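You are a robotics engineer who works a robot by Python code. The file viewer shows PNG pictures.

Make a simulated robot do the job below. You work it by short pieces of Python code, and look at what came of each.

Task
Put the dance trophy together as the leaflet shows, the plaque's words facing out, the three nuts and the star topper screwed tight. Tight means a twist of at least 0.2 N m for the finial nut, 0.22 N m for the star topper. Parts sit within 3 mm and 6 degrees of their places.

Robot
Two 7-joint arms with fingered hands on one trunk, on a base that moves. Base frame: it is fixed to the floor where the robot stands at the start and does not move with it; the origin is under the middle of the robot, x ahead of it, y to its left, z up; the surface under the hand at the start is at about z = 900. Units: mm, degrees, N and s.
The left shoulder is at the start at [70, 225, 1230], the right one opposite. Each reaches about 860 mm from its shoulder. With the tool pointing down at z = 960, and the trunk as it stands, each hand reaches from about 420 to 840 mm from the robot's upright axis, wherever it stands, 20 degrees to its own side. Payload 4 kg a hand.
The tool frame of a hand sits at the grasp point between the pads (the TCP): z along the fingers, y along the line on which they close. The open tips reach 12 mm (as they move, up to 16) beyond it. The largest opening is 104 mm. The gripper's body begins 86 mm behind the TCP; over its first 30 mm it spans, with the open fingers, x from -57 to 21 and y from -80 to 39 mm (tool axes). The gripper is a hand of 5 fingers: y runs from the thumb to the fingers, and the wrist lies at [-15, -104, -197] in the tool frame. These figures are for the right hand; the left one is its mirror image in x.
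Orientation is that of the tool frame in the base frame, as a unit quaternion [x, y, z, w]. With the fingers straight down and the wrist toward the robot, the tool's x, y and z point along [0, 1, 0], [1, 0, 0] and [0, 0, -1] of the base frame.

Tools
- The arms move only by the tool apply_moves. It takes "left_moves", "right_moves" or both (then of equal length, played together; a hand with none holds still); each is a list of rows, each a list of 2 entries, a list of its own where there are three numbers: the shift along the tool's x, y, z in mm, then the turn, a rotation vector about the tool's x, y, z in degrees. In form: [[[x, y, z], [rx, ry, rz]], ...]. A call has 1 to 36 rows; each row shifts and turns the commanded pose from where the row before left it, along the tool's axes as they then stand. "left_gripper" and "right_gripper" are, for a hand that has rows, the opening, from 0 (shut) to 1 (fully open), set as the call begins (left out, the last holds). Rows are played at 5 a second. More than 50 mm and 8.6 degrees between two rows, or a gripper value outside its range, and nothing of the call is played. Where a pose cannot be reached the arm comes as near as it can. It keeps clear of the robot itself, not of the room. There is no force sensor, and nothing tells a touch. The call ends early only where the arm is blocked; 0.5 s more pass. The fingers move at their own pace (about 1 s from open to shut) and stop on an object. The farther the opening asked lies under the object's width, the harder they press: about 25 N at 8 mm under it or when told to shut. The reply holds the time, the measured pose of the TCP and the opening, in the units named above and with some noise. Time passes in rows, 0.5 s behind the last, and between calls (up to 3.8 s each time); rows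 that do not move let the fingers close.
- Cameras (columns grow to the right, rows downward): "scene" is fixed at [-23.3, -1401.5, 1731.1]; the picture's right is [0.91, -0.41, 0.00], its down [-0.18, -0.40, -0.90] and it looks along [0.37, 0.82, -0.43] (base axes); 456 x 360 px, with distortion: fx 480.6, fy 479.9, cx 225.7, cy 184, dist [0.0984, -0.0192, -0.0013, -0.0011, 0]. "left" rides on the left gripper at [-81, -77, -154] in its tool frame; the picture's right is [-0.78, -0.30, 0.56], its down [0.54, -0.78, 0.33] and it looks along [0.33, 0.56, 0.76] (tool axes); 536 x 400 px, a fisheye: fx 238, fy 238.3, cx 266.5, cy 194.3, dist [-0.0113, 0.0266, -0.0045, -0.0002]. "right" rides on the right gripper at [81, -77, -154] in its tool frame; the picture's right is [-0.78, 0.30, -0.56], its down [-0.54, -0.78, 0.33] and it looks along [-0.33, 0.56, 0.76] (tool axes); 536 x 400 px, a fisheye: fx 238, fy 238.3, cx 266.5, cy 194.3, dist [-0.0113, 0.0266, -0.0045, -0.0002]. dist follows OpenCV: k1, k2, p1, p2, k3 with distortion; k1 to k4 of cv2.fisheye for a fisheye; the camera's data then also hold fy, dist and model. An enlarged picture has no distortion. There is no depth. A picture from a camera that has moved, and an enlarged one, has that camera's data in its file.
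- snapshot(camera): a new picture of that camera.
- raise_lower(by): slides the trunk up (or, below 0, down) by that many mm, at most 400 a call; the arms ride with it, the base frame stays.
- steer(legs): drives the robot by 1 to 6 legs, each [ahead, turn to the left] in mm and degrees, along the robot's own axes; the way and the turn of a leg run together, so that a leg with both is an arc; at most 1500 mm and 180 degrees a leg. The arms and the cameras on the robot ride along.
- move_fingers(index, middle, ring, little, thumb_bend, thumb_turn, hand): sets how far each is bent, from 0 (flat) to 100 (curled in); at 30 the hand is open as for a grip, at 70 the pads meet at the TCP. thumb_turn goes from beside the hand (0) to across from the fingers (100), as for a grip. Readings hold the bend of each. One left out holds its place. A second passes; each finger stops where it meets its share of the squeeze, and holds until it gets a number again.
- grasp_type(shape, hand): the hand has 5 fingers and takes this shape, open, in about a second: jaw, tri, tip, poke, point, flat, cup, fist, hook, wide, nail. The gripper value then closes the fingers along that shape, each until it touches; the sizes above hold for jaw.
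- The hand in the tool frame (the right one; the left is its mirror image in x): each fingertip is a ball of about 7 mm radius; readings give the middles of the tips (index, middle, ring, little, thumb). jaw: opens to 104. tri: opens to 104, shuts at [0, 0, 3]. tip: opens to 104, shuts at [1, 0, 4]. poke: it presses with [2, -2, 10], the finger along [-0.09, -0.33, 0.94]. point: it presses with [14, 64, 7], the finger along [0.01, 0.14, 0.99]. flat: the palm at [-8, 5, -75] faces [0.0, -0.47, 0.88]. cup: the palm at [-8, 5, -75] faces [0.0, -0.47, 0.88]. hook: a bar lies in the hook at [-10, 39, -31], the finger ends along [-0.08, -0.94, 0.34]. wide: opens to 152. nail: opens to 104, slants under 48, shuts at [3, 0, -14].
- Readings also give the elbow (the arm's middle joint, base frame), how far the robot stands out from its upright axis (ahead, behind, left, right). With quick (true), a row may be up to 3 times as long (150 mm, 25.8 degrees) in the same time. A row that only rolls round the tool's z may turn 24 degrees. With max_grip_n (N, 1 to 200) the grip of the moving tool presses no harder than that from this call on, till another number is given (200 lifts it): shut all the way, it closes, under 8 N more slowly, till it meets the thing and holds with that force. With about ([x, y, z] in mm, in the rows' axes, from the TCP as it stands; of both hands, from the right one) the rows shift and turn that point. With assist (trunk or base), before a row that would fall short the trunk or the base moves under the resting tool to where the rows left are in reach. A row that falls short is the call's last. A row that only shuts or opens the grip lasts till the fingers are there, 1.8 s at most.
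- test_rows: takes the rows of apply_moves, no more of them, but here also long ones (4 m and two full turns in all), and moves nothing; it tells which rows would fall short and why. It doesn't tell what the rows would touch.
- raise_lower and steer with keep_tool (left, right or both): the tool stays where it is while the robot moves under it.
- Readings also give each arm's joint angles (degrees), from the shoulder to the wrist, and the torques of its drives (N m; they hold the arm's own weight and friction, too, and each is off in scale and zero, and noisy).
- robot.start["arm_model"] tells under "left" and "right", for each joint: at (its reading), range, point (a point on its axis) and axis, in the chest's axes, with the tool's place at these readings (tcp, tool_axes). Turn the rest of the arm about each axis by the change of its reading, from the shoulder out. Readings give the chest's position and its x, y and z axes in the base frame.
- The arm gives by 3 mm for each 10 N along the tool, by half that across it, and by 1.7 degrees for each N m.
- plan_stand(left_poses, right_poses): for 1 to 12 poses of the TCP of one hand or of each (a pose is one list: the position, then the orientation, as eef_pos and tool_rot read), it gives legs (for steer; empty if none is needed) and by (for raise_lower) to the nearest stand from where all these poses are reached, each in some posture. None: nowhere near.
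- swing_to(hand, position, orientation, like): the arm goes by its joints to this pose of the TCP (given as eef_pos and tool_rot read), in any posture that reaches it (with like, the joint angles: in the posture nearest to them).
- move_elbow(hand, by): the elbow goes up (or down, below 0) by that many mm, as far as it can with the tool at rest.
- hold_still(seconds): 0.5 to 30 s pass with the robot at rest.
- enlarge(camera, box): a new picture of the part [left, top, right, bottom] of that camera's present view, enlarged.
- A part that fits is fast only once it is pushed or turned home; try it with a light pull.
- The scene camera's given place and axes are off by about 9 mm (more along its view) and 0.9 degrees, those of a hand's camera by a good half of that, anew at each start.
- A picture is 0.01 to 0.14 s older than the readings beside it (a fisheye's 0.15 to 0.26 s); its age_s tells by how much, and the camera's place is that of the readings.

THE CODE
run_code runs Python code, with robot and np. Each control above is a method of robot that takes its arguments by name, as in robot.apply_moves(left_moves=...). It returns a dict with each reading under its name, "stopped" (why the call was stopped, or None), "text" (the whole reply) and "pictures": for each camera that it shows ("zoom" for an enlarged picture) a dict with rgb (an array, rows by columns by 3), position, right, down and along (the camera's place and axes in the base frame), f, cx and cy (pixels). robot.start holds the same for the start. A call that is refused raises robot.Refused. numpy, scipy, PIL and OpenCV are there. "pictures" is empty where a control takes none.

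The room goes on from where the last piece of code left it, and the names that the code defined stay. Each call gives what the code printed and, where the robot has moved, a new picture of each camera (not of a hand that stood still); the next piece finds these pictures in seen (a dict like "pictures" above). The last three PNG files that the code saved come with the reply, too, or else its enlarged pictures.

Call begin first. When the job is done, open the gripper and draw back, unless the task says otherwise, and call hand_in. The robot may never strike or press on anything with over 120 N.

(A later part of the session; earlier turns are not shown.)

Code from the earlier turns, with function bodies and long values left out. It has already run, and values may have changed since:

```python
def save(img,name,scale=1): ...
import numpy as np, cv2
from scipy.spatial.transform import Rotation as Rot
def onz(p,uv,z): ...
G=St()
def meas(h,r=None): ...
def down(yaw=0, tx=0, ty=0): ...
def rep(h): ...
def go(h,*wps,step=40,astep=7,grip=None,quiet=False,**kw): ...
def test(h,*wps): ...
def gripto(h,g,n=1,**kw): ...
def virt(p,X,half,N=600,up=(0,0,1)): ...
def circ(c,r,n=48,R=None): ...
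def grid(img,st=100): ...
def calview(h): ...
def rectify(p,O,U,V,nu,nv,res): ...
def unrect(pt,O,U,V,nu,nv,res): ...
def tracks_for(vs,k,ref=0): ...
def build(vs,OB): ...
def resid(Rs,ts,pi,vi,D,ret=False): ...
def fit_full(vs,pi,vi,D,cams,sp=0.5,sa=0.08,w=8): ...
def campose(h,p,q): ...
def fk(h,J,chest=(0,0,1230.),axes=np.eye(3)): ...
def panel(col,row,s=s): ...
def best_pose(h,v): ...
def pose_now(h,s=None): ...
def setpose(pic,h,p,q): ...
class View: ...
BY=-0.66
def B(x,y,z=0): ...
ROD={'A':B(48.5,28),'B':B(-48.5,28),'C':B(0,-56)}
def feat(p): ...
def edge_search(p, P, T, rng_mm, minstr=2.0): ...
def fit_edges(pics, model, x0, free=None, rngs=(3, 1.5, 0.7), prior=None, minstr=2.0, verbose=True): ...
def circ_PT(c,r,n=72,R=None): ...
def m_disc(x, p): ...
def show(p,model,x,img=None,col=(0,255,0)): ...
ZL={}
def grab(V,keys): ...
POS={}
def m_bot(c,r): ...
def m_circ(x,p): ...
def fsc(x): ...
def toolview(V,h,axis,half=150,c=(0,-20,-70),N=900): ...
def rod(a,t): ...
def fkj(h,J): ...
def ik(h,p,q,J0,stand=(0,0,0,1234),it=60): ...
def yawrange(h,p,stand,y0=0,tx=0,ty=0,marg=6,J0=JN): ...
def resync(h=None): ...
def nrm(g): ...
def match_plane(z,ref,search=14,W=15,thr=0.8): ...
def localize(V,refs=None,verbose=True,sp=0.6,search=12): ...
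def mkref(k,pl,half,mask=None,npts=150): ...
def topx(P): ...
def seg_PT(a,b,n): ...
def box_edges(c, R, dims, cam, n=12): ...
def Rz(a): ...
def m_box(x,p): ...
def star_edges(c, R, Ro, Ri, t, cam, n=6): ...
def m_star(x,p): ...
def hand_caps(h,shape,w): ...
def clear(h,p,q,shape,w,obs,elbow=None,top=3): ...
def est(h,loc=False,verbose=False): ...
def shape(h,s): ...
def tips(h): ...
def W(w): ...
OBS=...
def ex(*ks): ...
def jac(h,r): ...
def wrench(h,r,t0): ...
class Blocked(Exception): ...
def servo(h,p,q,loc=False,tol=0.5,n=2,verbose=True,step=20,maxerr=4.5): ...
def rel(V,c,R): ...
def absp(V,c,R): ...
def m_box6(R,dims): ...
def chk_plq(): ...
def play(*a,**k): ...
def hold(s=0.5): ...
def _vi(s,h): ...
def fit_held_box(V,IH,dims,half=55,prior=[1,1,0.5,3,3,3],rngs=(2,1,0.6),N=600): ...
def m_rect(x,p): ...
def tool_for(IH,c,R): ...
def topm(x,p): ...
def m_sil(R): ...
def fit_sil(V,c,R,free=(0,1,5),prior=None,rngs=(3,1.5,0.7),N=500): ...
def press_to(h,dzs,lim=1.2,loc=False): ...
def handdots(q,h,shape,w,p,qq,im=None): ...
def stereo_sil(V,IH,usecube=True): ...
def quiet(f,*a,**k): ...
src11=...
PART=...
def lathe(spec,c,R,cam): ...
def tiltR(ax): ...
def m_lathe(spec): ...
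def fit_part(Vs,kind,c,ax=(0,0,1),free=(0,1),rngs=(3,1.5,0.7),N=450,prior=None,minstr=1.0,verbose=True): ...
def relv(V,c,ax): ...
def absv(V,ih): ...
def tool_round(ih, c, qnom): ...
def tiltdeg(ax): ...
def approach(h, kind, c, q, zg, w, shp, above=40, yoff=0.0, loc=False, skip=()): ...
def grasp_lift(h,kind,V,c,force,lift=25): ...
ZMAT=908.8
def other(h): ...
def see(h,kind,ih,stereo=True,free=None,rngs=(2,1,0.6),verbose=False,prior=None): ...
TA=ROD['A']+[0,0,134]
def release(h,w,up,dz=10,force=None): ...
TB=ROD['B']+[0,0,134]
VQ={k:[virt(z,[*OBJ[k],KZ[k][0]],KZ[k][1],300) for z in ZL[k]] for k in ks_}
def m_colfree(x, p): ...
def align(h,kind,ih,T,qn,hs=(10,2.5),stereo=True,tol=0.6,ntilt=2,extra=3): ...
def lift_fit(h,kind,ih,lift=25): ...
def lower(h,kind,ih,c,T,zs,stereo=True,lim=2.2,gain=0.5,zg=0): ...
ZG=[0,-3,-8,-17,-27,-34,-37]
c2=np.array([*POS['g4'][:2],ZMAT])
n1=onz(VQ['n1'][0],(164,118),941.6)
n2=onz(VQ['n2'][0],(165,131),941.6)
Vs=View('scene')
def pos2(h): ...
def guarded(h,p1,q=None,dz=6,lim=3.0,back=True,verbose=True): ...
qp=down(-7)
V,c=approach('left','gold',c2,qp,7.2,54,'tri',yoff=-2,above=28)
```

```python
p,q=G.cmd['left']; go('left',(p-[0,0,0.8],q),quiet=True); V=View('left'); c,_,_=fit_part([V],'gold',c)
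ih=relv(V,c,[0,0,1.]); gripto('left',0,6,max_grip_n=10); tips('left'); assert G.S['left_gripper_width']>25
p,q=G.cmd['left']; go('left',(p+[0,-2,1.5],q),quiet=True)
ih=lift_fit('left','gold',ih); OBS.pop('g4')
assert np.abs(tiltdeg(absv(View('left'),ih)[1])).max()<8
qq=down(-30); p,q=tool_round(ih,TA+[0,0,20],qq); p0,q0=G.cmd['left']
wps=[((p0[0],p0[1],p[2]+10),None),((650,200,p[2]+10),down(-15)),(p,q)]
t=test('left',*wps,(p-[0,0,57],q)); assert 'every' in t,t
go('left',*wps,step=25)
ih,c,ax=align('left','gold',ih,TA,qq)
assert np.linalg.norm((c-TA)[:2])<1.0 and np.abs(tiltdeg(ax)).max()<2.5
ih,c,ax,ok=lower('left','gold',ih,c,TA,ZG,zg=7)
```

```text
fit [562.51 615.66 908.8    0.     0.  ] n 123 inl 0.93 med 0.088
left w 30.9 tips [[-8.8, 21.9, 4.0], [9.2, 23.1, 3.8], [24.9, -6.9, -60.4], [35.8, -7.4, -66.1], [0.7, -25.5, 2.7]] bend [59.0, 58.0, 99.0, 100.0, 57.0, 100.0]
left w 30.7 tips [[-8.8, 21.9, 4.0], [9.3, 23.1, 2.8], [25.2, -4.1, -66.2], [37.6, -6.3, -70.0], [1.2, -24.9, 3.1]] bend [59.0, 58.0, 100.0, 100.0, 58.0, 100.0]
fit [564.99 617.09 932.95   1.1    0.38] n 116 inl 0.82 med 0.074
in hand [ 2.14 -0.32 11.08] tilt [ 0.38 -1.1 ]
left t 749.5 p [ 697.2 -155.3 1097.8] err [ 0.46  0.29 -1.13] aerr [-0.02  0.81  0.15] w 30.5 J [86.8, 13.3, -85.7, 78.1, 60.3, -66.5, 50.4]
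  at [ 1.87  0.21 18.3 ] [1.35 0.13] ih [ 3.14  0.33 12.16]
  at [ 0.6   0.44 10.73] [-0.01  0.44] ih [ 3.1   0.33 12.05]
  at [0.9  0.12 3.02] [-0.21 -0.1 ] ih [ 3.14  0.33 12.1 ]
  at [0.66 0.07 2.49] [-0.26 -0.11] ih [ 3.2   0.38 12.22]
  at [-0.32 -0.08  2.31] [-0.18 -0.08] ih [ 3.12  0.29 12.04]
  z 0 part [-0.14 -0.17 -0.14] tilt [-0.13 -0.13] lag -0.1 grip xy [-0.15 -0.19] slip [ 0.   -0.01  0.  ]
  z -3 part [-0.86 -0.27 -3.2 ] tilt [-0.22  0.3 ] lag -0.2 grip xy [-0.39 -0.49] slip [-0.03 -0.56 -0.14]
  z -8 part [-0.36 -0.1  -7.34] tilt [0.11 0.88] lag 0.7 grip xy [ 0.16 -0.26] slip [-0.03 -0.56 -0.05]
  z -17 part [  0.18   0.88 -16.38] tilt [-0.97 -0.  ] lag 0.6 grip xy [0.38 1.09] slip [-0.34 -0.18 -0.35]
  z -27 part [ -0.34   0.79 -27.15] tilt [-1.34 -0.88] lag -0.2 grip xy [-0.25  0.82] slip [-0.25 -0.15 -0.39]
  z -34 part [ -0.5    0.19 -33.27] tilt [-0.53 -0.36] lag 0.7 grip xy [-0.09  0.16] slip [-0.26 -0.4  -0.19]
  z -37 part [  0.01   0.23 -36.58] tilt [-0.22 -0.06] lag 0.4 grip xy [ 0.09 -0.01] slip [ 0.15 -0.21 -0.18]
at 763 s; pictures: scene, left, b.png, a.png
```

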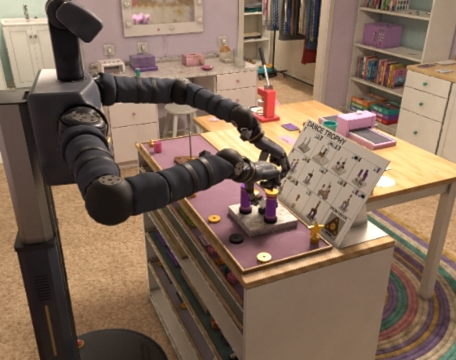

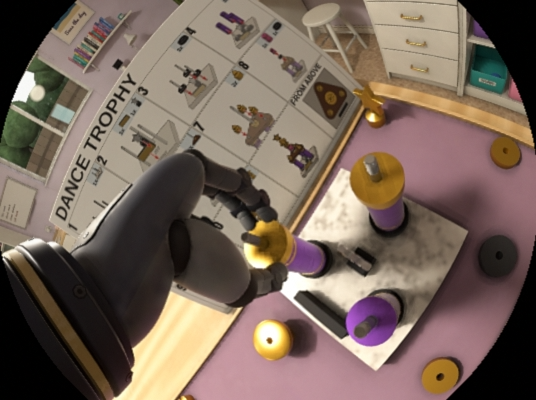

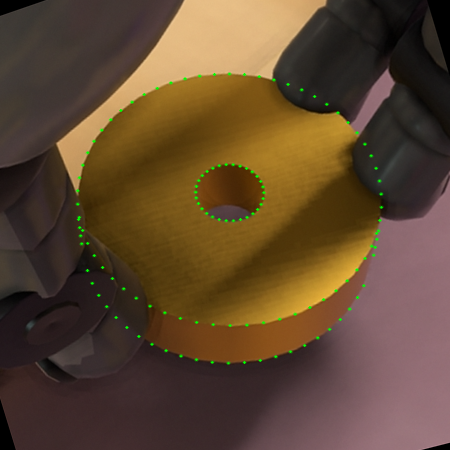

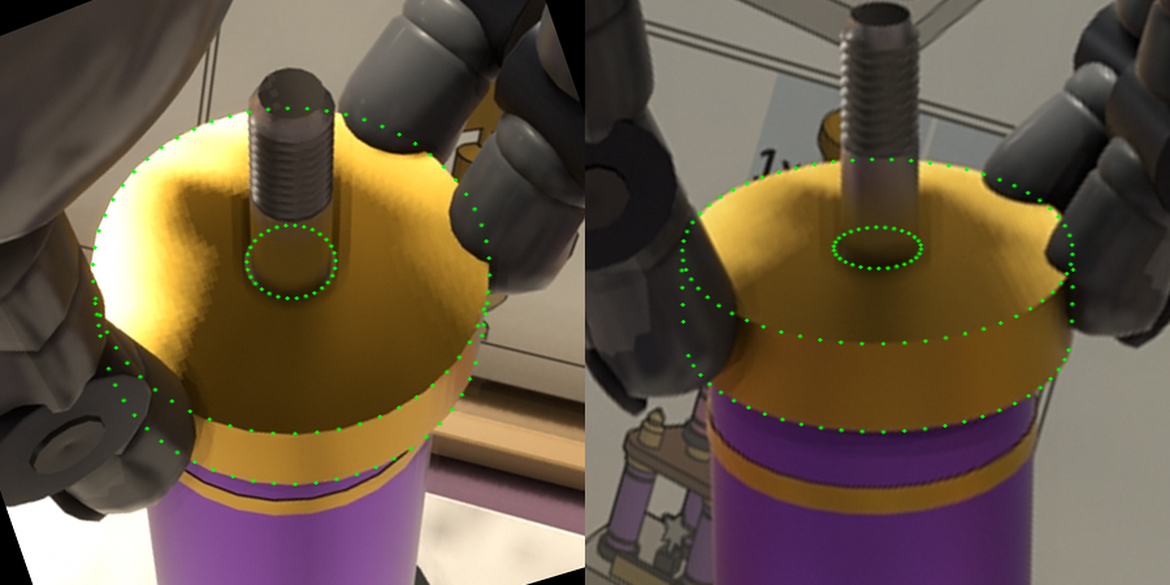

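```python
release('left',52,65)
qp=down(-80); c2=np.array([*POS['g1'][:2],ZMAT])
for y in [-70,-80,-90]: print(y,[clear('left',c2+[0,0,8+3.5+dz],down(y),'tri',54,ex('g1','mat'),top=2) for dz in [0,60]])
wps=[((600,-80,1130),down(-45)),(c2+[0,0,200],qp),(c2+[0,0,55],qp,20)]
t=test('left',*wps,(c2+[0,0,11],qp)); assert 'every' in t,t
go('left',*wps,grip=W(54))
V,c=approach('left','gold',c2,qp,7.0,54,'tri',yoff=-2,loc=True)
```

```text
left w 51.7 tips [[-9.1, 32.6, 4.3], [8.4, 32.9, 3.5], [25.7, -6.7, -55.0], [36.5, -7.9, -62.0], [0.5, -33.7, 3.1]] bend [50.0, 50.0, 95.0, 96.0, 50.0, 100.0]
  lag,F [(0.2, 0.0), (0.1, 0.7), (0.2, 0.1)]
  lag,F [(-0.2, -0.6), (0.8, -0.4), (1.3, 1.2)]
-70 [[(12.0, 'rimN', 14), (20.0, 'colB', 9)], [(22.5, 'colB', 9), (36.0, 'rodB', 9)]]
-80 [[(17.9, 'rimN', 14), (20.3, 'colB', 9)], [(22.4, 'colB', 9), (36.3, 'rodB', 9)]]
-90 [[(16.9, 'rimN', 1), (23.8, 'colB', 18)], [(25.4, 'colB', 9), (39.8, 'rodB', 18)]]
left t 772.0 p [ 499.1 -123.2  962.6] err [-0.86  1.1  -1.2 ] aerr [0.23 0.02 0.44] w 53.7 J [72.2, 27.1, -94.1, 108.9, 59.7, -48.4, 18.9]
fit [ 499.66 -124.28  908.8     0.      0.  ] n 122 inl 0.96 med 0.066
  lag,F [(-0.2, 2.4), (-0.3, -0.6), (0.0, -0.1), (0.2, 1.8)]
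fit [ 499.51 -124.12  908.8     0.      0.  ] n 122 inl 0.93 med 0.088
  lag,F [(0.2, -0.0), (0.1, -1.6), (-0.1, 1.5)]
fit [ 499.25 -124.21  908.8     0.      0.  ] n 122 inl 0.93 med 0.088
grasp point in tool [-0.13 -2.03  4.02]
left w 54.2 tips [[-9.9, 35.3, 3.3], [8.4, 34.1, 4.2], [25.7, -6.7, -55.0], [36.5, -7.9, -62.0], [-0.2, -35.3, 3.0]] bend [49.0, 50.0, 95.0, 96.0, 49.0, 100.0]
at 782 s; pictures: scene, left, a.png
```

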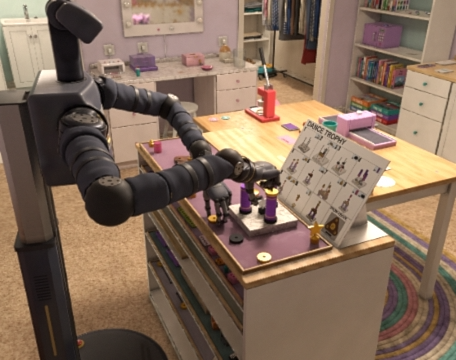

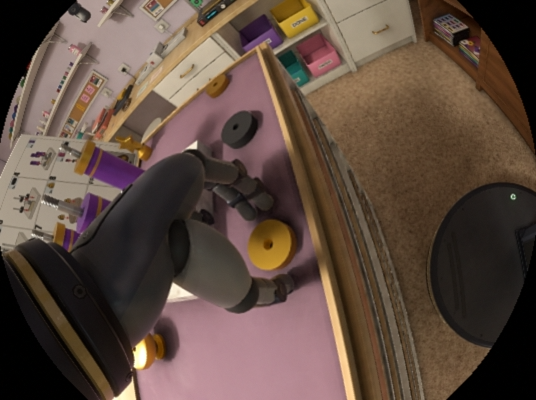

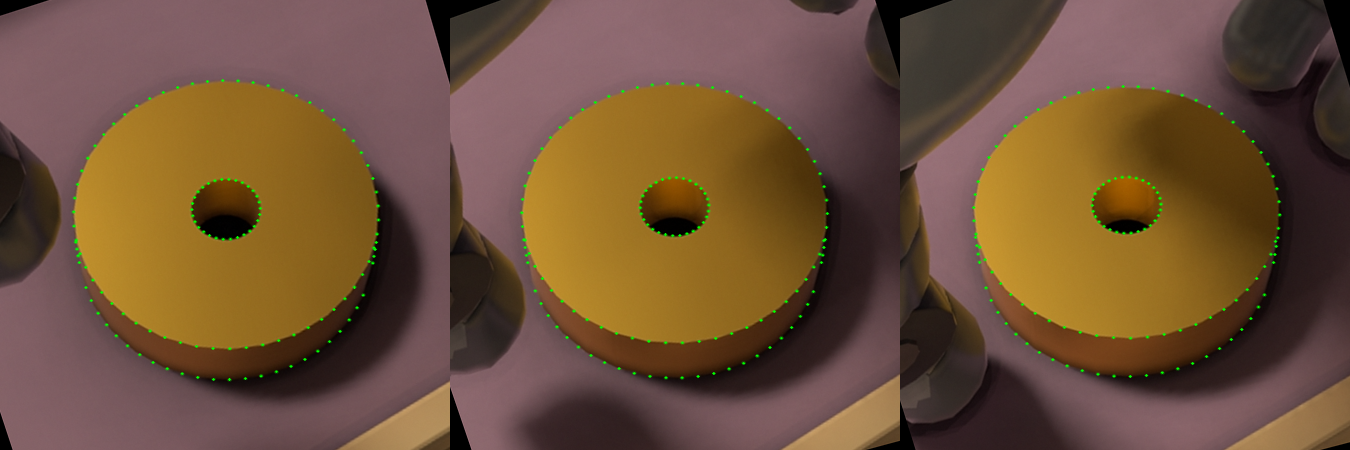

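```python
p,q=G.cmd['left']; go('left',(p-[0,0,0.8],q),quiet=True); V=est('left',True); c,_,_=fit_part([V],'gold',c)
ih=grasp_lift('left','gold',V,c,10); OBS.pop('g1')
assert np.abs(tiltdeg(absv(View('left'),ih)[1])).max()<8
qq=down(-30); p,q=tool_round(ih,TB+[0,0,20],qq); p0,q0=G.cmd['left']
wps=[((p0[0],p0[1],p[2]+10),None),(p,q)]
t=test('left',*wps,(p-[0,0,57],q)); assert 'every' in t,t
go('left',*wps,step=20)
ih,c,ax=align('left','gold',ih,TB,qq)
assert np.linalg.norm((c-TB)[:2])<1.0 and np.abs(tiltdeg(ax)).max()<2.5
ih,c,ax,ok=lower('left','gold',ih,c,TB,ZG,zg=7)
assert c[2]-TB[2]<-35
release('left',52,65)
go('left',((600,-20,1130),down(-15)))
V=est('left',True); Vr=est('right',True); ims=[]
for k in 'ABC':
    c,ax,im=fit_part([V,Vr],'gold',ROD[k]+[0,0,97],free=range(5),N=350); print(k,c-ROD[k],tiltdeg(ax)); ims.append(im)
save(np.vstack(ims),'a.png')
```

```text
fit [ 499.24 -124.27  908.8     0.      0.  ] n 122 inl 0.98 med 0.08
left w 30.1 tips [[-8.9, 19.4, 4.0], [9.1, 20.4, 4.6], [25.3, -7.0, -58.2], [36.2, -7.7, -64.3], [0.3, -27.3, 3.1]] bend [60.0, 60.0, 97.0, 98.0, 56.0, 100.0]
left w 29.1 tips [[-8.9, 19.4, 4.0], [9.1, 20.4, 4.6], [25.4, -4.8, -64.9], [37.5, -5.2, -70.3], [0.3, -27.3, 3.1]] bend [60.0, 60.0, 100.0, 100.0, 56.0, 100.0]
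fit [ 496.99 -123.84  932.32    0.39    1.04] n 113 inl 0.87 med 0.084
in hand [-0.12 -2.89 11.05] tilt [ 1.04 -0.39]
left t 790.0 p [ 604.2 -153.2 1098.2] err [ 1.41  0.94 -0.68] aerr [-0.06 -0.26 -0.1 ] w 29.1 J [89.1, 15.4, -89.0, 99.5, 54.2, -76.1, 67.9]
  at [ 1.71 -0.12 18.55] [-1.   -0.31] ih [ 0.37 -2.21 12.1 ]
  at [-0.63  0.2   9.79] [0.1  0.18] ih [ 0.42 -2.15 12.19]
  at [-0.14  0.08  2.4 ] [0.22 0.29] ih [ 0.93 -2.03 12.33]
  z 0 part [ 0.2   0.34 -0.02] tilt [0.15 0.12] lag -0.0 grip xy [0.46 0.86] slip [-0.56  0.05  0.05]
  z -3 part [ 0.57  0.06 -2.85] tilt [0.02 0.19] lag 0.2 grip xy [0.86 0.58] slip [-0.57 -0.    0.16]
  z -8 part [-0.43 -0.81 -7.94] tilt [0.13 0.13] lag 0.1 grip xy [ 0.07 -0.26] slip [-0.71 -0.16 -0.18]
  z -17 part [  0.28  -0.71 -16.43] tilt [-0.   -0.09] lag 0.6 grip xy [ 0.52 -0.44] slip [-0.37 -0.06  0.13]
  z -27 part [ -0.08  -0.49 -26.83] tilt [ 0.31 -0.01] lag 0.2 grip xy [ 0.32 -0.02] slip [-0.59 -0.08 -0.14]
  z -34 part [  0.06   0.04 -33.9 ] tilt [ 0.3  -0.19] lag 0.1 grip xy [0.38 0.47] slip [-0.54 -0.02 -0.11]
  z -37 part [ -0.1   -0.68 -36.98] tilt [-0.02 -0.21] lag 0.0 grip xy [ 0.15 -0.4 ] slip [-0.4  -0.07  0.04]
left w 52.9 tips [[-8.7, 32.8, 4.5], [8.7, 32.9, 3.8], [24.8, -7.1, -54.9], [35.2, -8.2, -61.7], [0.3, -34.5, 2.7]] bend [49.0, 50.0, 95.0, 96.0, 51.0, 100.0]
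  lag,F [(0.6, 1.0), (0.4, 0.8), (0.5, -0.9)]
  lag,F [(0.3, 2.1), (-1.5, -0.9), (-0.4, 0.1)]
left t 808.6 p [ 601.   -18.6 1130.4] err [1.  1.4 0.4] aerr [-0.09 -0.07  0.3 ] w 52.9 J [90.1, 35.8, -85.2, 117.6, 56.2, -85.8, 77.5]
fit [ 697.45 -153.34 1030.72    0.01   -0.04] n 243 inl 0.81 med 0.102
A [ 0.04  0.47 96.92] [-0.04 -0.01]
fit [ 600.2  -153.45 1030.77    0.22   -0.11] n 238 inl 0.89 med 0.084
B [-0.22 -0.75 96.97] [-0.11 -0.22]
fit [ 648.   -237.68 1030.77   -0.07   -0.23] n 243 inl 0.89 med 0.073
C [ 0.05 -0.43 96.97] [-0.23  0.07]
at 809 s; pictures: scene, left, a.png
```

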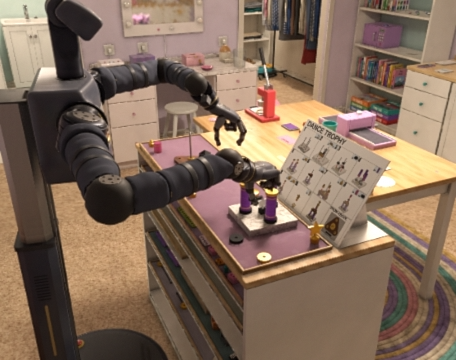

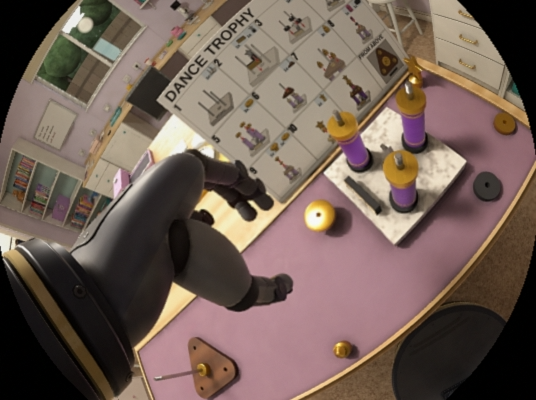

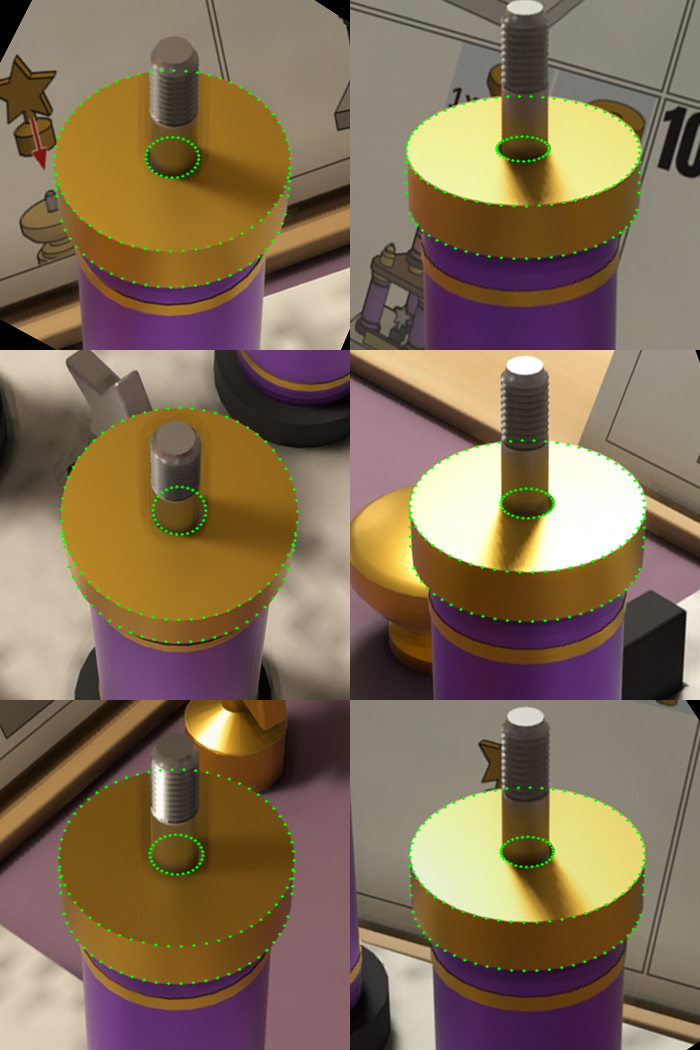

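```python
src13=r'''
PL_=dict(t=12.,Rh=56.,rh=4.47,rc=25.,rcol=13.,hcol=12.,L=139.)
def plate_edges(c,R,cam,d=None):
    d=d or PL_; Ps=[];Ts=[];Ms=[]; cl=R.inv().apply(cam-c)
    def add(P,T,M=None): Ps.append(P);Ts.append(T);Ms.append(np.ones(len(P),bool) if M is None else M)
    for k in range(3):
        a=np.radians(120*k); u=np.array([np.cos(a),np.sin(a),0]); h=u*d['Rh']
        P,T,E=circ_PT(h+[0,0,d['t']],d['rh'],28); add(P,T)
        an=a+np.radians(np.linspace(-55,55,12)); E=np.stack([np.cos(an),np.sin(an),0*an],1); T=np.stack([-np.sin(an),np.cos(an),0*an],1)
        a2=a+np.radians(120); h2=np.array([np.cos(a2),np.sin(a2),0])*d['Rh']; nn=np.array([np.cos(a+np.pi/3),np.sin(a+np.pi/3),0])
        P2,T2=seg_PT(h+nn*d['rc'],h2+nn*d['rc'],16)
        Pq=np.vstack([h+E*d['rc'],P2]); Tq=np.vstack([T,T2]); Nq=np.vstack([E,np.tile(nn,(16,1))]); v=cl-Pq; v/=np.linalg.norm(v,axis=1,keepdims=True); f=(v*Nq).sum(1)
        add(Pq+[0,0,d['t']],Tq,f<-0.02); add(Pq,Tq,f>0.12)
    z=d['t']+d['hcol']
    a=lathe(dict(circ=[(d['rcol'],z,'top',30),(d['rcol'],d['t'],'bot',30),(3,d['L'],'top',12)],sil=[(4,z+25,d['L']-18)]),np.zeros(3),Rot.identity(),cl); add(*a)
    return c+R.apply(np.vstack(Ps)),R.apply(np.vstack(Ts)),np.concatenate(Ms)
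def m_plate(R): return lambda x,p: plate_edges(np.array(x[:3]),Rot.from_rotvec(x[3:6],degrees=True)*R,p['position'])
def fit_plate(Vs,c,R,free=range(6),rngs=(3,1.5,0.7),N=750,verbose=True):
    qs=[V.look(np.asarray(c)+[0,0,35],105,N) for V in Vs]; m=m_plate(R)
    x=fit_edges([q['src'] for q in qs],m,[*c,0,0,0],free=free,rngs=rngs,minstr=1.5,verbose=verbose)
    return x[:3],Rot.from_rotvec(x[3:],degrees=True)*R,np.hstack([show(q,m,x) for q in qs])
'''
open('/workdir/plate.py','w').write(src13); exec(src13)
go('left',((600,200,1130),down(0)),((660,430,1130),down(-20)))
shape('left','tip')
V=View('left'); z1=V.zoom([591.7,343.4,950],120)
go('left',((600,450,1110),down(30))); V2=View('left'); z2=V2.zoom([591.7,343.4,950],120)
keys=list(PL_)
def mpf(x,p): return plate_edges(np.array(x[:3]),Rz(x[3]),p['position'],dict(zip(keys,x[4:])))
x=fit_edges([z1,z2,ZL['plate'][1]],mpf,[591.7,343.4,ZMAT,7.9]+[PL_[k] for k in keys],free=[0,1,3,4,5,6,7,8,9,10],rngs=(2.5,1.5,0.7),minstr=1.5)
print(dict(zip(keys,np.round(x[4:],2))))
save(np.hstack([show(virt(z,[591.7,343.4,950],105,750),mpf,x) for z in [z1,z2]]),'a.png')
```

```text
left t 812.2 p [ 658.8  429.9 1130.3] err [-1.2 -0.1  0.3] aerr [0.12 0.23 0.37] w 52.9 J [81.6, 91.0, -77.5, 94.3, 94.8, -57.4, -7.4]
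left t 815.5 p [ 597.1  449.6 1111.3] err [-2.9 -0.4  1.3] aerr [-0.02 -0.26  0.25] w 103.5 J [77.4, 99.1, -76.3, 116.7, 59.5, -71.5, 63.7]
Traceback (most recent call last):
  File "code90", line 31, in <module>
    x=fit_edges([z1,z2,ZL['plate'][1]],mpf,[591.7,343.4,ZMAT,7.9]+[PL_[k] for k in keys],free=[0,1,3,4,5,6,7,8,9,10],rngs=(2.5,1.5,0.7),minstr=1.5)
ValueError: operands could not be broadcast together with shapes (370,2) (372,2)
at 816 s; pictures: scene, left, 3321_zoom.png, 3325_zoom.png
```

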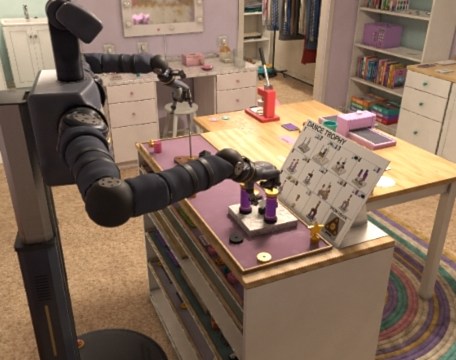

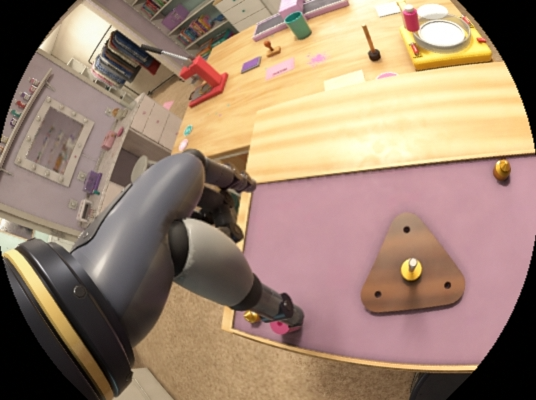

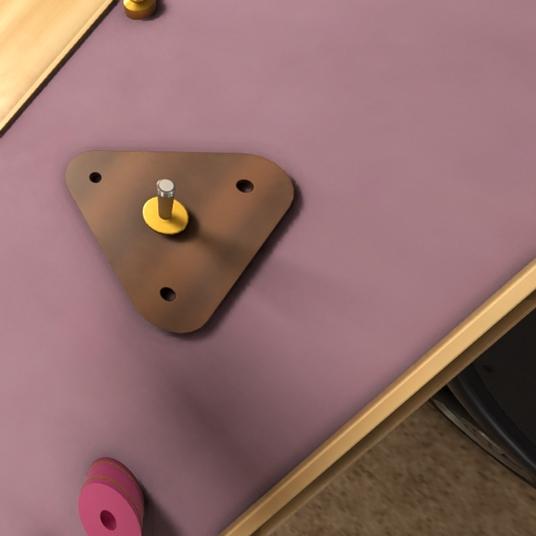

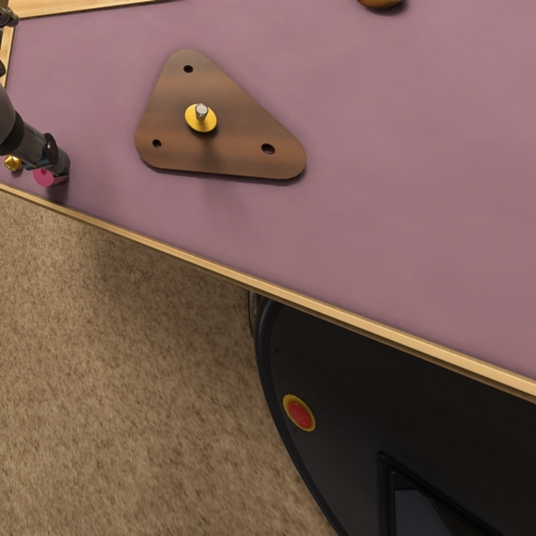

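```python
src11=src11.replace("for r,z0,z1 in spec['sil']:","for r,z0,z1,*nn in spec['sil']:").replace("n=int(max(4,(z1-z0)/3))","n=nn[0] if nn else int(max(4,(z1-z0)/3))")
_P=PART; exec(src11); PART=_P
src13=src13.replace("sil=[(4,z+25,d['L']-18)]","sil=[(4,z+25,d['L']-18,20)]"); exec(src13)
qp=down(-30,0,-23); c=np.array([591.7,343.4,ZMAT])
go('left',(c+[0,10,185],qp),grip=W(44)); V=View('left'); z3=V.zoom(c+[0,0,40],110)
x=fit_edges([z1,z3,ZL['plate'][1],ZL['plate'][0]],mpf,[591.7,343.4,ZMAT,7.9]+[PL_[k] for k in keys],free=[0,1,3,4,5,6,7,8,9,10],rngs=(2.5,1.5,0.7),minstr=1.5)
print(dict(zip(keys,np.round(x[4:],2))))
save(np.hstack([show(virt(z,[591.7,343.4,950],105,650),mpf,x) for z in [ZL['plate'][1],z3,ZL['plate'][0]]]),'a.png')
```

```text
left t 818.5 p [ 590.9  353.9 1096.3] err [-0.8  0.5  2.5] aerr [ 0.22 -0.04  0.49] w 43.6 J [78.0, 95.0, -83.1, 98.2, 124.3, -56.1, -20.4]
fit [591.17 342.79 908.8    7.96  11.86  55.93   4.61  25.12  13.82  13.67 141.53] n 933 inl 0.4 med 0.344
{'t': np.float64(11.86), 'Rh': np.float64(55.93), 'rh': np.float64(4.61), 'rc': np.float64(25.12), 'rcol': np.float64(13.82), 'hcol': np.float64(13.67), 'L': np.float64(141.53)}
at 819 s; pictures: scene, left, a.png
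```

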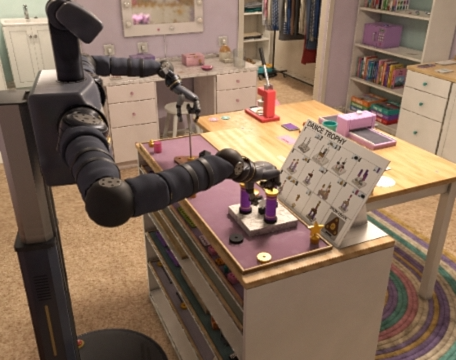

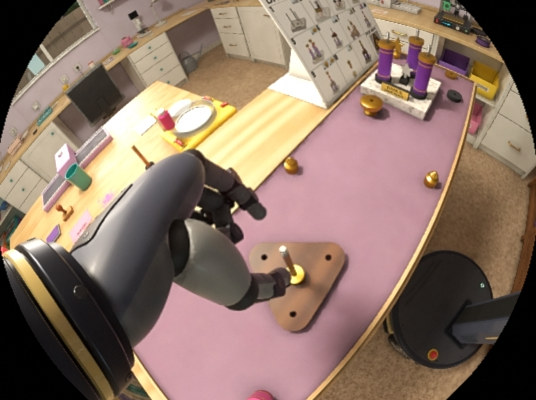

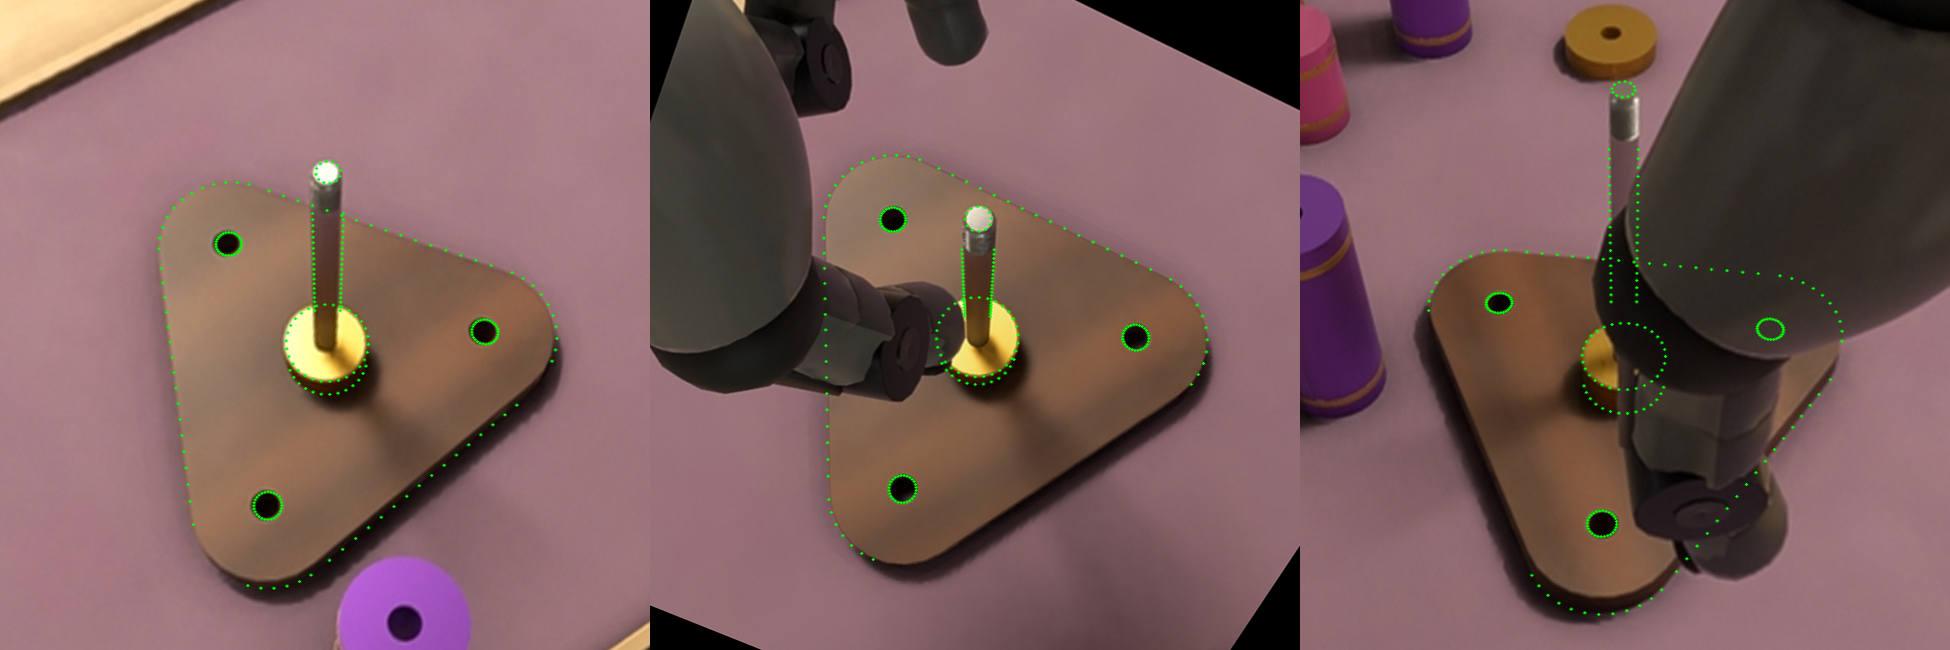

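```python
PL_.update(rcol=13.85,hcol=14.,L=140.3,rh=4.6)
c,R,im=fit_plate([V],np.array([591.2,342.8,ZMAT]),Rz(7.96),free=[0,1,5])
tp=lambda c: c+[0,0,20.3]-qp.apply([0,-2,3.5])
print([clear('left',tp(c)+[0,0,dz],qp,'tip',44,ex('mat','plate'),top=2) for dz in [0,40,80,120]])
ims=[]
try:
    V=servo('left',tp(c)+[0,0,145],qp,n=1,maxerr=8)
    guarded('left',tp(c)+[0,0,60],dz=14); V=servo('left',tp(c)+[0,0,55],qp,n=1); c,R,im=fit_plate([V],c,R,free=[0,1,5],N=600); ims.append(im)
    guarded('left',tp(c)+[0,0,18],dz=9); V=View('left'); c,R,im=fit_plate([V],c,R,free=[0,1,5],N=600); ims.append(im)
    guarded('left',tp(c)+[0,0,2],dz=6); V=servo('left',tp(c),qp,n=2,tol=0.6); c,R,im=fit_plate([V],c,R,free=[0,1,5],N=600); ims.append(im)
    print(V.q.inv().apply(c+[0,0,20.3]-V.p)); tips('left')
finally: save(np.hstack(ims),'a.png')
```

```text
fit [591.3  342.62 908.8    0.     0.    -0.03] n 229 inl 0.69 med 0.131
[[(9.4, 'prod', 4), (91.1, 'rimN', 13)], [(9.4, 'prod', 4), (104.5, 'rimN', 14)], [(9.4, 'prod', 4), (127.5, 'rimN', 14)], [(15.0, 'prod', 14), (157.1, 'rimN', 14)]]
  servo 0 [  4.03 -10.71 -18.84] [-0.21  0.09 -0.42]
  servo 1 [ 1.62 -0.68  1.56] [-0.2   0.11  0.06]
  lag,F [(-0.9, 2.4), (-0.8, -2.1), (0.7, -0.3), (0.2, -2.9), (0.8, 2.2), (0.2, -4.0)]
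  servo 0 [-0.26  1.96 -5.62] [-0.11  0.02  0.09]
  servo 1 [ 0.89 -0.83 -0.16] [-0.17 -0.03  0.03]
fit [590.3  343.58 908.8    0.     0.     0.1 ] n 212 inl 0.54 med 0.236
  lag,F [(0.2, 3.2), (-0.4, -3.5), (-0.1, -1.0), (-0.1, -3.8), (0.6, 1.2)]
fit [590.73 342.67 908.8    0.     0.    -0.11] n 221 inl 0.54 med 0.224
  lag,F [(-0.3, 3.3), (-0.3, 1.5), (-0.8, 0.7)]
  servo 0 [-0.87  0.3  -1.97] [-0.08  0.04  0.09]
  servo 1 [-0.59  0.3  -0.45] [ 0.32 -0.35  0.01]
  servo 2 [-0.77 -0.42 -0.64] [-0.25 -0.12  0.04]
fit [590.9  342.99 908.8    0.     0.     0.04] n 228 inl 0.58 med 0.208
[-0.11 -2.45  4.25]
left w 43.7 tips [[0.4, 29.3, 4.1], [9.1, -3.4, -47.1], [24.8, -7.1, -54.9], [35.6, -8.1, -60.8], [0.0, -29.2, 2.8]] bend [53.0, 93.0, 95.0, 96.0, 53.0, 100.0]
at 834 s; pictures: scene, left, a.png
```

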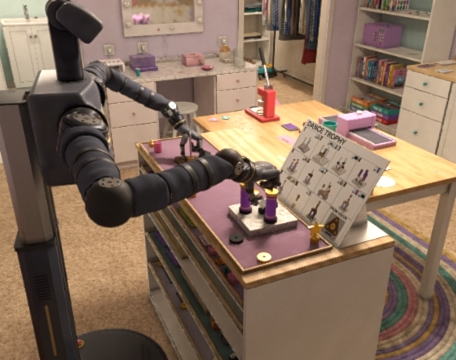

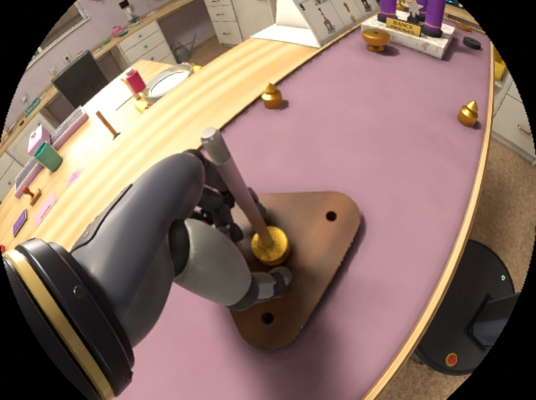

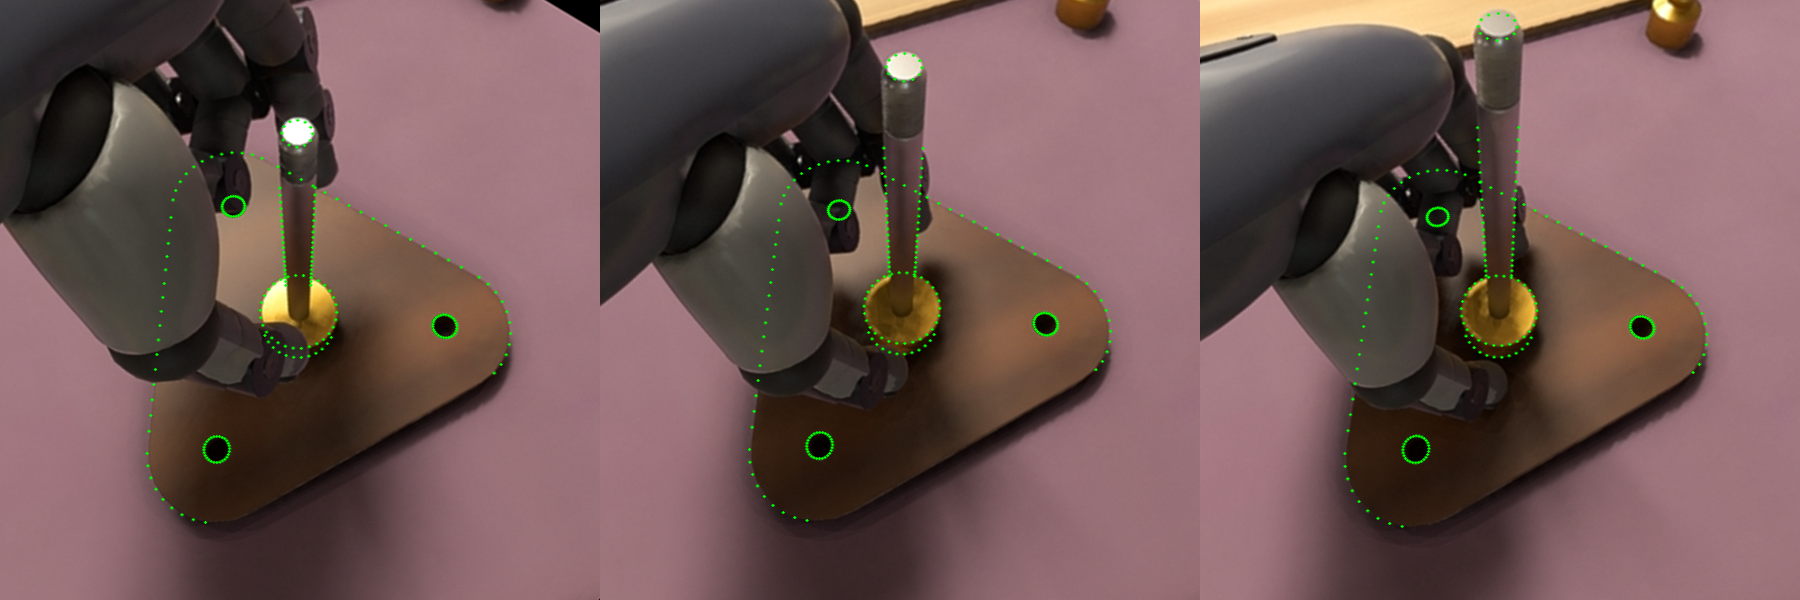

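```python
p,q=G.cmd['left']; go('left',(p-[0,0,0.6],q),quiet=True)
gripto('left',0,7,max_grip_n=20); tips('left')
V=View('left'); c,R,im=fit_plate([V],c,R,free=[0,1,3,4,5],N=600); IH=rel(V,c,R); ims=[im]; print(IH[0],R.as_euler('xyz',degrees=True))
p,q=G.cmd['left']
for dz in [4,10,10,12]:
    go('left',(p+[0,0,dz],q),step=4,quiet=True); hold(1.0); V=View('left')
    c,R,im=fit_plate([V],*absp(V,*IH),free=range(6),N=600); IH=rel(V,c,R); print(dz,IH[0],c,R.as_euler('xyz',degrees=True)); tips('left')
ims.append(im); save(np.hstack(ims),'a.png')
```

```text
left w 24.0 tips [[-1.4, 16.0, 4.1], [9.0, -2.6, -54.3], [24.4, -5.5, -61.1], [36.1, -7.3, -67.3], [-1.1, -21.0, 3.7]] bend [62.0, 97.0, 99.0, 100.0, 60.0, 100.0]
fit [591.4  342.73 908.8    0.24   0.47   0.15] n 232 inl 0.62 med 0.172
[ 8.73 -1.26 22.71] [0.3  0.44 8.11]
fit [592.94 344.13 908.03   0.55   0.72  -0.11] n 224 inl 0.65 med 0.152
4 [ 9.73 -1.03 23.75] [592.94 344.13 908.03] [0.89 1.09 8.  ]
left w 21.6 tips [[-0.1, 16.2, 4.1], [9.2, -2.2, -58.3], [25.1, -3.9, -65.5], [36.5, -4.1, -70.0], [0.1, -21.6, 2.9]] bend [62.0, 100.0, 100.0, 100.0, 60.0, 100.0]
fit [592.27 341.54 916.97  -2.29  -0.04  -4.4 ] n 198 inl 0.46 med 0.297
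10 [ 7.98 -0.07 24.  ] [592.27 341.54 916.97] [-1.44  1.23  3.55]
left w 21.1 tips [[-3.9, 16.8, 3.4], [9.2, -2.2, -58.3], [25.1, -3.9, -65.5], [36.5, -4.1, -70.0], [0.5, -18.2, 3.9]] bend [62.0, 100.0, 100.0, 100.0, 62.0, 100.0]
fit [592.22 342.22 917.1    0.65  -0.74   3.12] n 219 inl 0.64 med 0.158
10 [ 8.39 -0.37 23.69] [592.22 342.22 917.1 ] [-0.82  0.45  6.67]
left w 20.9 tips [[-2.0, 17.2, 4.6], [9.2, -2.2, -58.3], [25.1, -3.9, -65.5], [36.5, -4.1, -70.0], [-1.2, -20.5, 3.5]] bend [62.0, 100.0, 100.0, 100.0, 61.0, 100.0]
fit [591.27 341.47 918.97   0.16   0.72   0.1 ] n 210 inl 0.64 med 0.157
12 [ 8.3  -0.48 23.78] [591.27 341.47 918.97] [-0.62  1.15  6.79]
left w 20.9 tips [[-2.0, 17.2, 4.6], [9.2, -2.2, -58.3], [25.1, -3.9, -65.5], [36.5, -4.1, -70.0], [-1.2, -20.5, 3.5]] bend [62.0, 100.0, 100.0, 100.0, 61.0, 100.0]
at 843 s; pictures: scene, left, a.png
```

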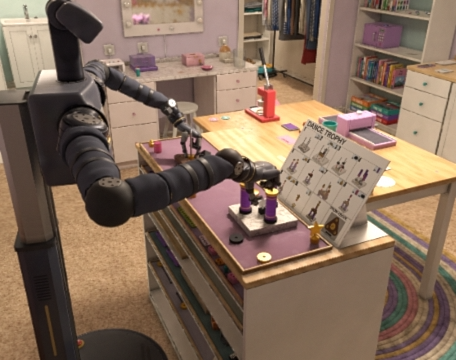

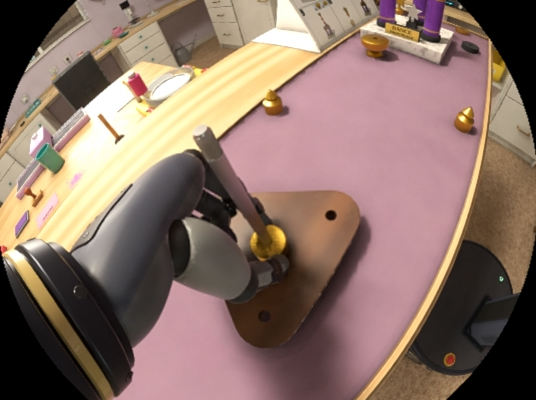

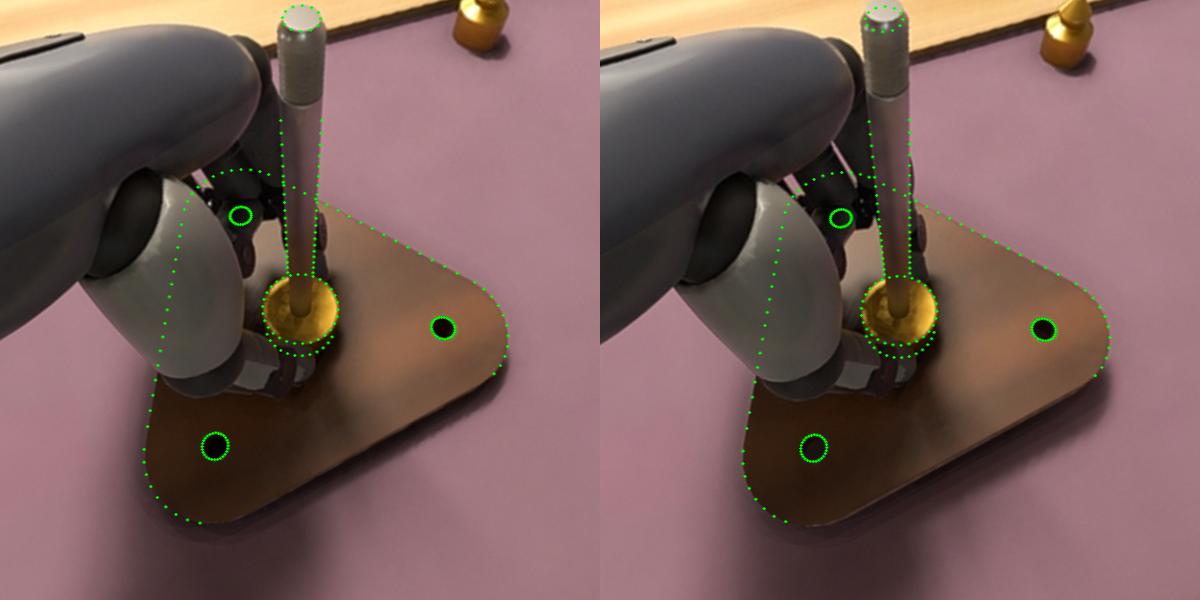

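```python
go('left',(p+[0,0,1],q),step=4,quiet=True)
gripto('left',W(17),5,max_grip_n=200); tips('left')
V=View('left'); c,R,im=fit_plate([V],*absp(V,*IH),free=range(6),N=600); IH=rel(V,c,R); print(IH[0],c,R.as_euler('xyz',degrees=True))
for dz in [5,10,10,12,10,12,10,12]:
    go('left',(p+[0,0,dz],q),step=4,quiet=True); hold(1.0); V=View('left')
    c,R,im=fit_plate([V],*absp(V,*IH),free=range(6),N=600,verbose=False); IH=rel(V,c,R); print(dz,IH[0],R.as_euler('xyz',degrees=True),G.S['left_gripper_width'],G.S['left_fingertips'][0],G.S['left_fingertips'][4])
save(im,'a.png')
```

```text
left w 21.5 tips [[-1.4, 16.4, 3.3], [9.2, -2.2, -58.3], [25.1, -3.9, -65.5], [36.5, -4.1, -70.0], [-2.8, -21.0, 3.1]] bend [63.0, 100.0, 100.0, 100.0, 61.0, 100.0]
fit [591.55 342.89 908.31   0.77  -0.28   1.39] n 224 inl 0.62 med 0.163
[ 8.31 -1.03 23.45] [591.55 342.89 908.31] [0.12 0.78 8.23]
5 [ 9.46 -1.5  23.63] [0.5  1.48 9.66] 21.7 [-0.5, 15.3, 3.9] [-1.4, -21.2, 3.4]
10 [10.28 -1.07 23.05] [0.27 0.31 7.31] 21.7 [-0.5, 15.3, 3.9] [-0.7, -20.2, 2.4]
10 [10.28 -1.16 23.41] [0.31 0.54 7.41] 21.7 [-0.5, 15.3, 3.9] [-0.7, -20.2, 2.4]
12 [10.29 -1.07 23.12] [0.3  0.31 7.34] 21.7 [-0.5, 15.3, 3.9] [-0.7, -20.2, 2.4]
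10 [ 9.71 -1.51 23.59] [0.47 1.28 9.03] 21.7 [-0.5, 15.3, 3.9] [-0.9, -21.1, 2.8]
12 [ 9.92 -1.11 23.76] [-0.2   0.84  6.74] 21.0 [-0.2, 15.8, 4.7] [-0.9, -20.0, 2.4]
10 [10.17 -1.27 23.6 ] [0.42 0.97 7.53] 21.7 [-0.2, 15.8, 4.7] [-0.1, -21.0, 2.0]
12 [10.11 -1.31 23.43] [0.46 0.89 7.51] 21.7 [-0.2, 15.8, 4.7] [-0.1, -21.0, 2.0]
at 858 s; pictures: scene, a.png
```

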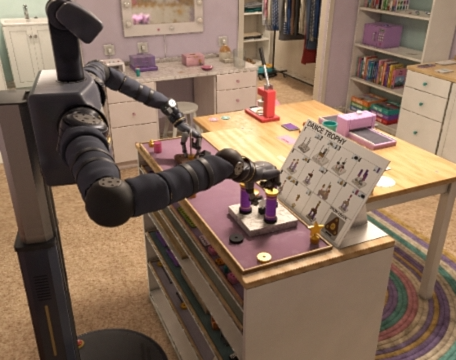

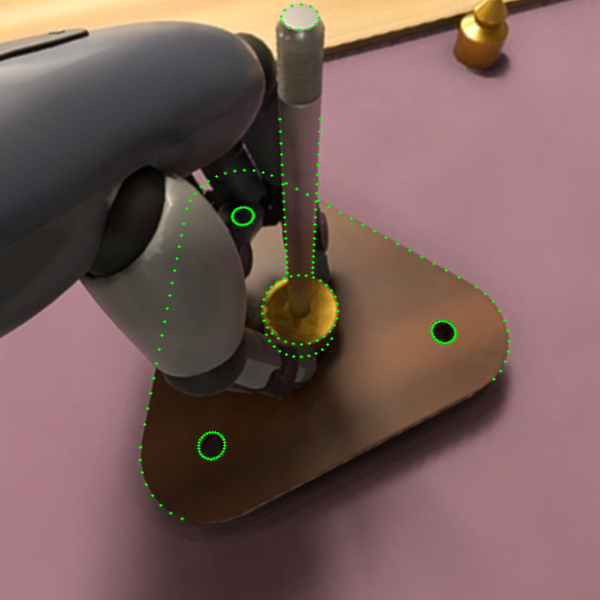

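```python
PT_=B(0,0,134); PT_[:2]=np.mean([ROD[k][:2] for k in 'ABC'],0); RP=Rz(30+BY)
p1,q1=tool_for(IH,PT_+[0,0,22],RP); p0,q0=G.cmd['left']
wps=[((p0[0],p0[1],p1[2]),None),((640,50,p1[2]),q1),(p1,q1)]
t=test('left',*wps,(p1-[0,0,50],q1)); assert 'every' in t,t
go('left',wps[0],step=12,astep=4); V=View('left'); c,R,im=fit_plate([V],*absp(V,*IH)); IH=rel(V,c,R); print(IH[0],R.as_euler('xyz',degrees=True))
assert np.abs(R.as_euler('xyz',degrees=True)[:2]).max()<5
go('left',*wps[1:],step=15,astep=4)
def see_plate(IH,rngs=(3,1.5,0.7)):
    V=est('left',True); Vr=est('right',True); c,R,im=fit_plate([V,Vr],*absp(V,*IH),rngs=rngs,verbose=False); IH=rel(V,c,R)
    H=[c+R.apply([56*np.cos(a),56*np.sin(a),0]) for a in np.radians([0,120,240])]
    e=np.array([h-ROD[k]-[0,0,134] for h,k in zip(H,'ABC')])
    print('  plate',c-PT_,(R*RP.inv()).as_rotvec(degrees=True),'holes',e.ravel(),'ih',IH[0])
    return V,c,R,IH,e,im
V,c,R,IH,e,im=see_plate(IH)
for hh in [10,4]:
    G.cmd['left']=(V.p,V.q); go('left',tool_for(IH,PT_+[0,0,hh],RP),step=5,astep=2,quiet=True)
    V,c,R,IH,e,im=see_plate(IH)
save(im,'a.png')
```

```text
left t 861.6 p [ 594.   343.6 1114.5] err [ 0.09  0.33 -0.84] aerr [-0.1   0.   -0.01] w 22.1 J [72.6, 94.2, -74.6, 99.0, 123.3, -58.3, -17.2]
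fit [ 591.38  344.1  1089.23   -0.76   -0.08   -0.99] n 210 inl 0.56 med 0.2
[ 9.8  -1.31 23.74] [-0.33  0.89  6.49]
left t 869.8 p [ 652.3 -181.7 1114.7] err [ 2.79 -0.03 -0.64] aerr [-0.17 -0.26  0.39] w 21.5 J [82.5, 16.9, -81.5, 93.8, 48.1, -70.1, 90.0]
  plate [ 2.33 -1.09 22.28] [-1.83  0.19  1.06] holes [ 1.81 -0.21 21.22  1.82 -1.99 21.54  3.37 -1.06 24.06] ih [ 9.31 -1.42 23.71]
  plate [-0.42  0.32  9.9 ] [-0.52 -0.37 -1.7 ] holes [ 0.37 -1.14  9.97  0.45  1.74  9.33 -2.09  0.37 10.4 ] ih [ 9.36 -1.16 23.81]
  plate [-0.21  0.14  4.29] [0.49 0.13 0.02] holes [-0.22  0.16  4.42 -0.22  0.12  4.65 -0.19  0.15  3.81] ih [10.02 -1.37 23.46]
at 873 s; pictures: scene, left, a.png
```

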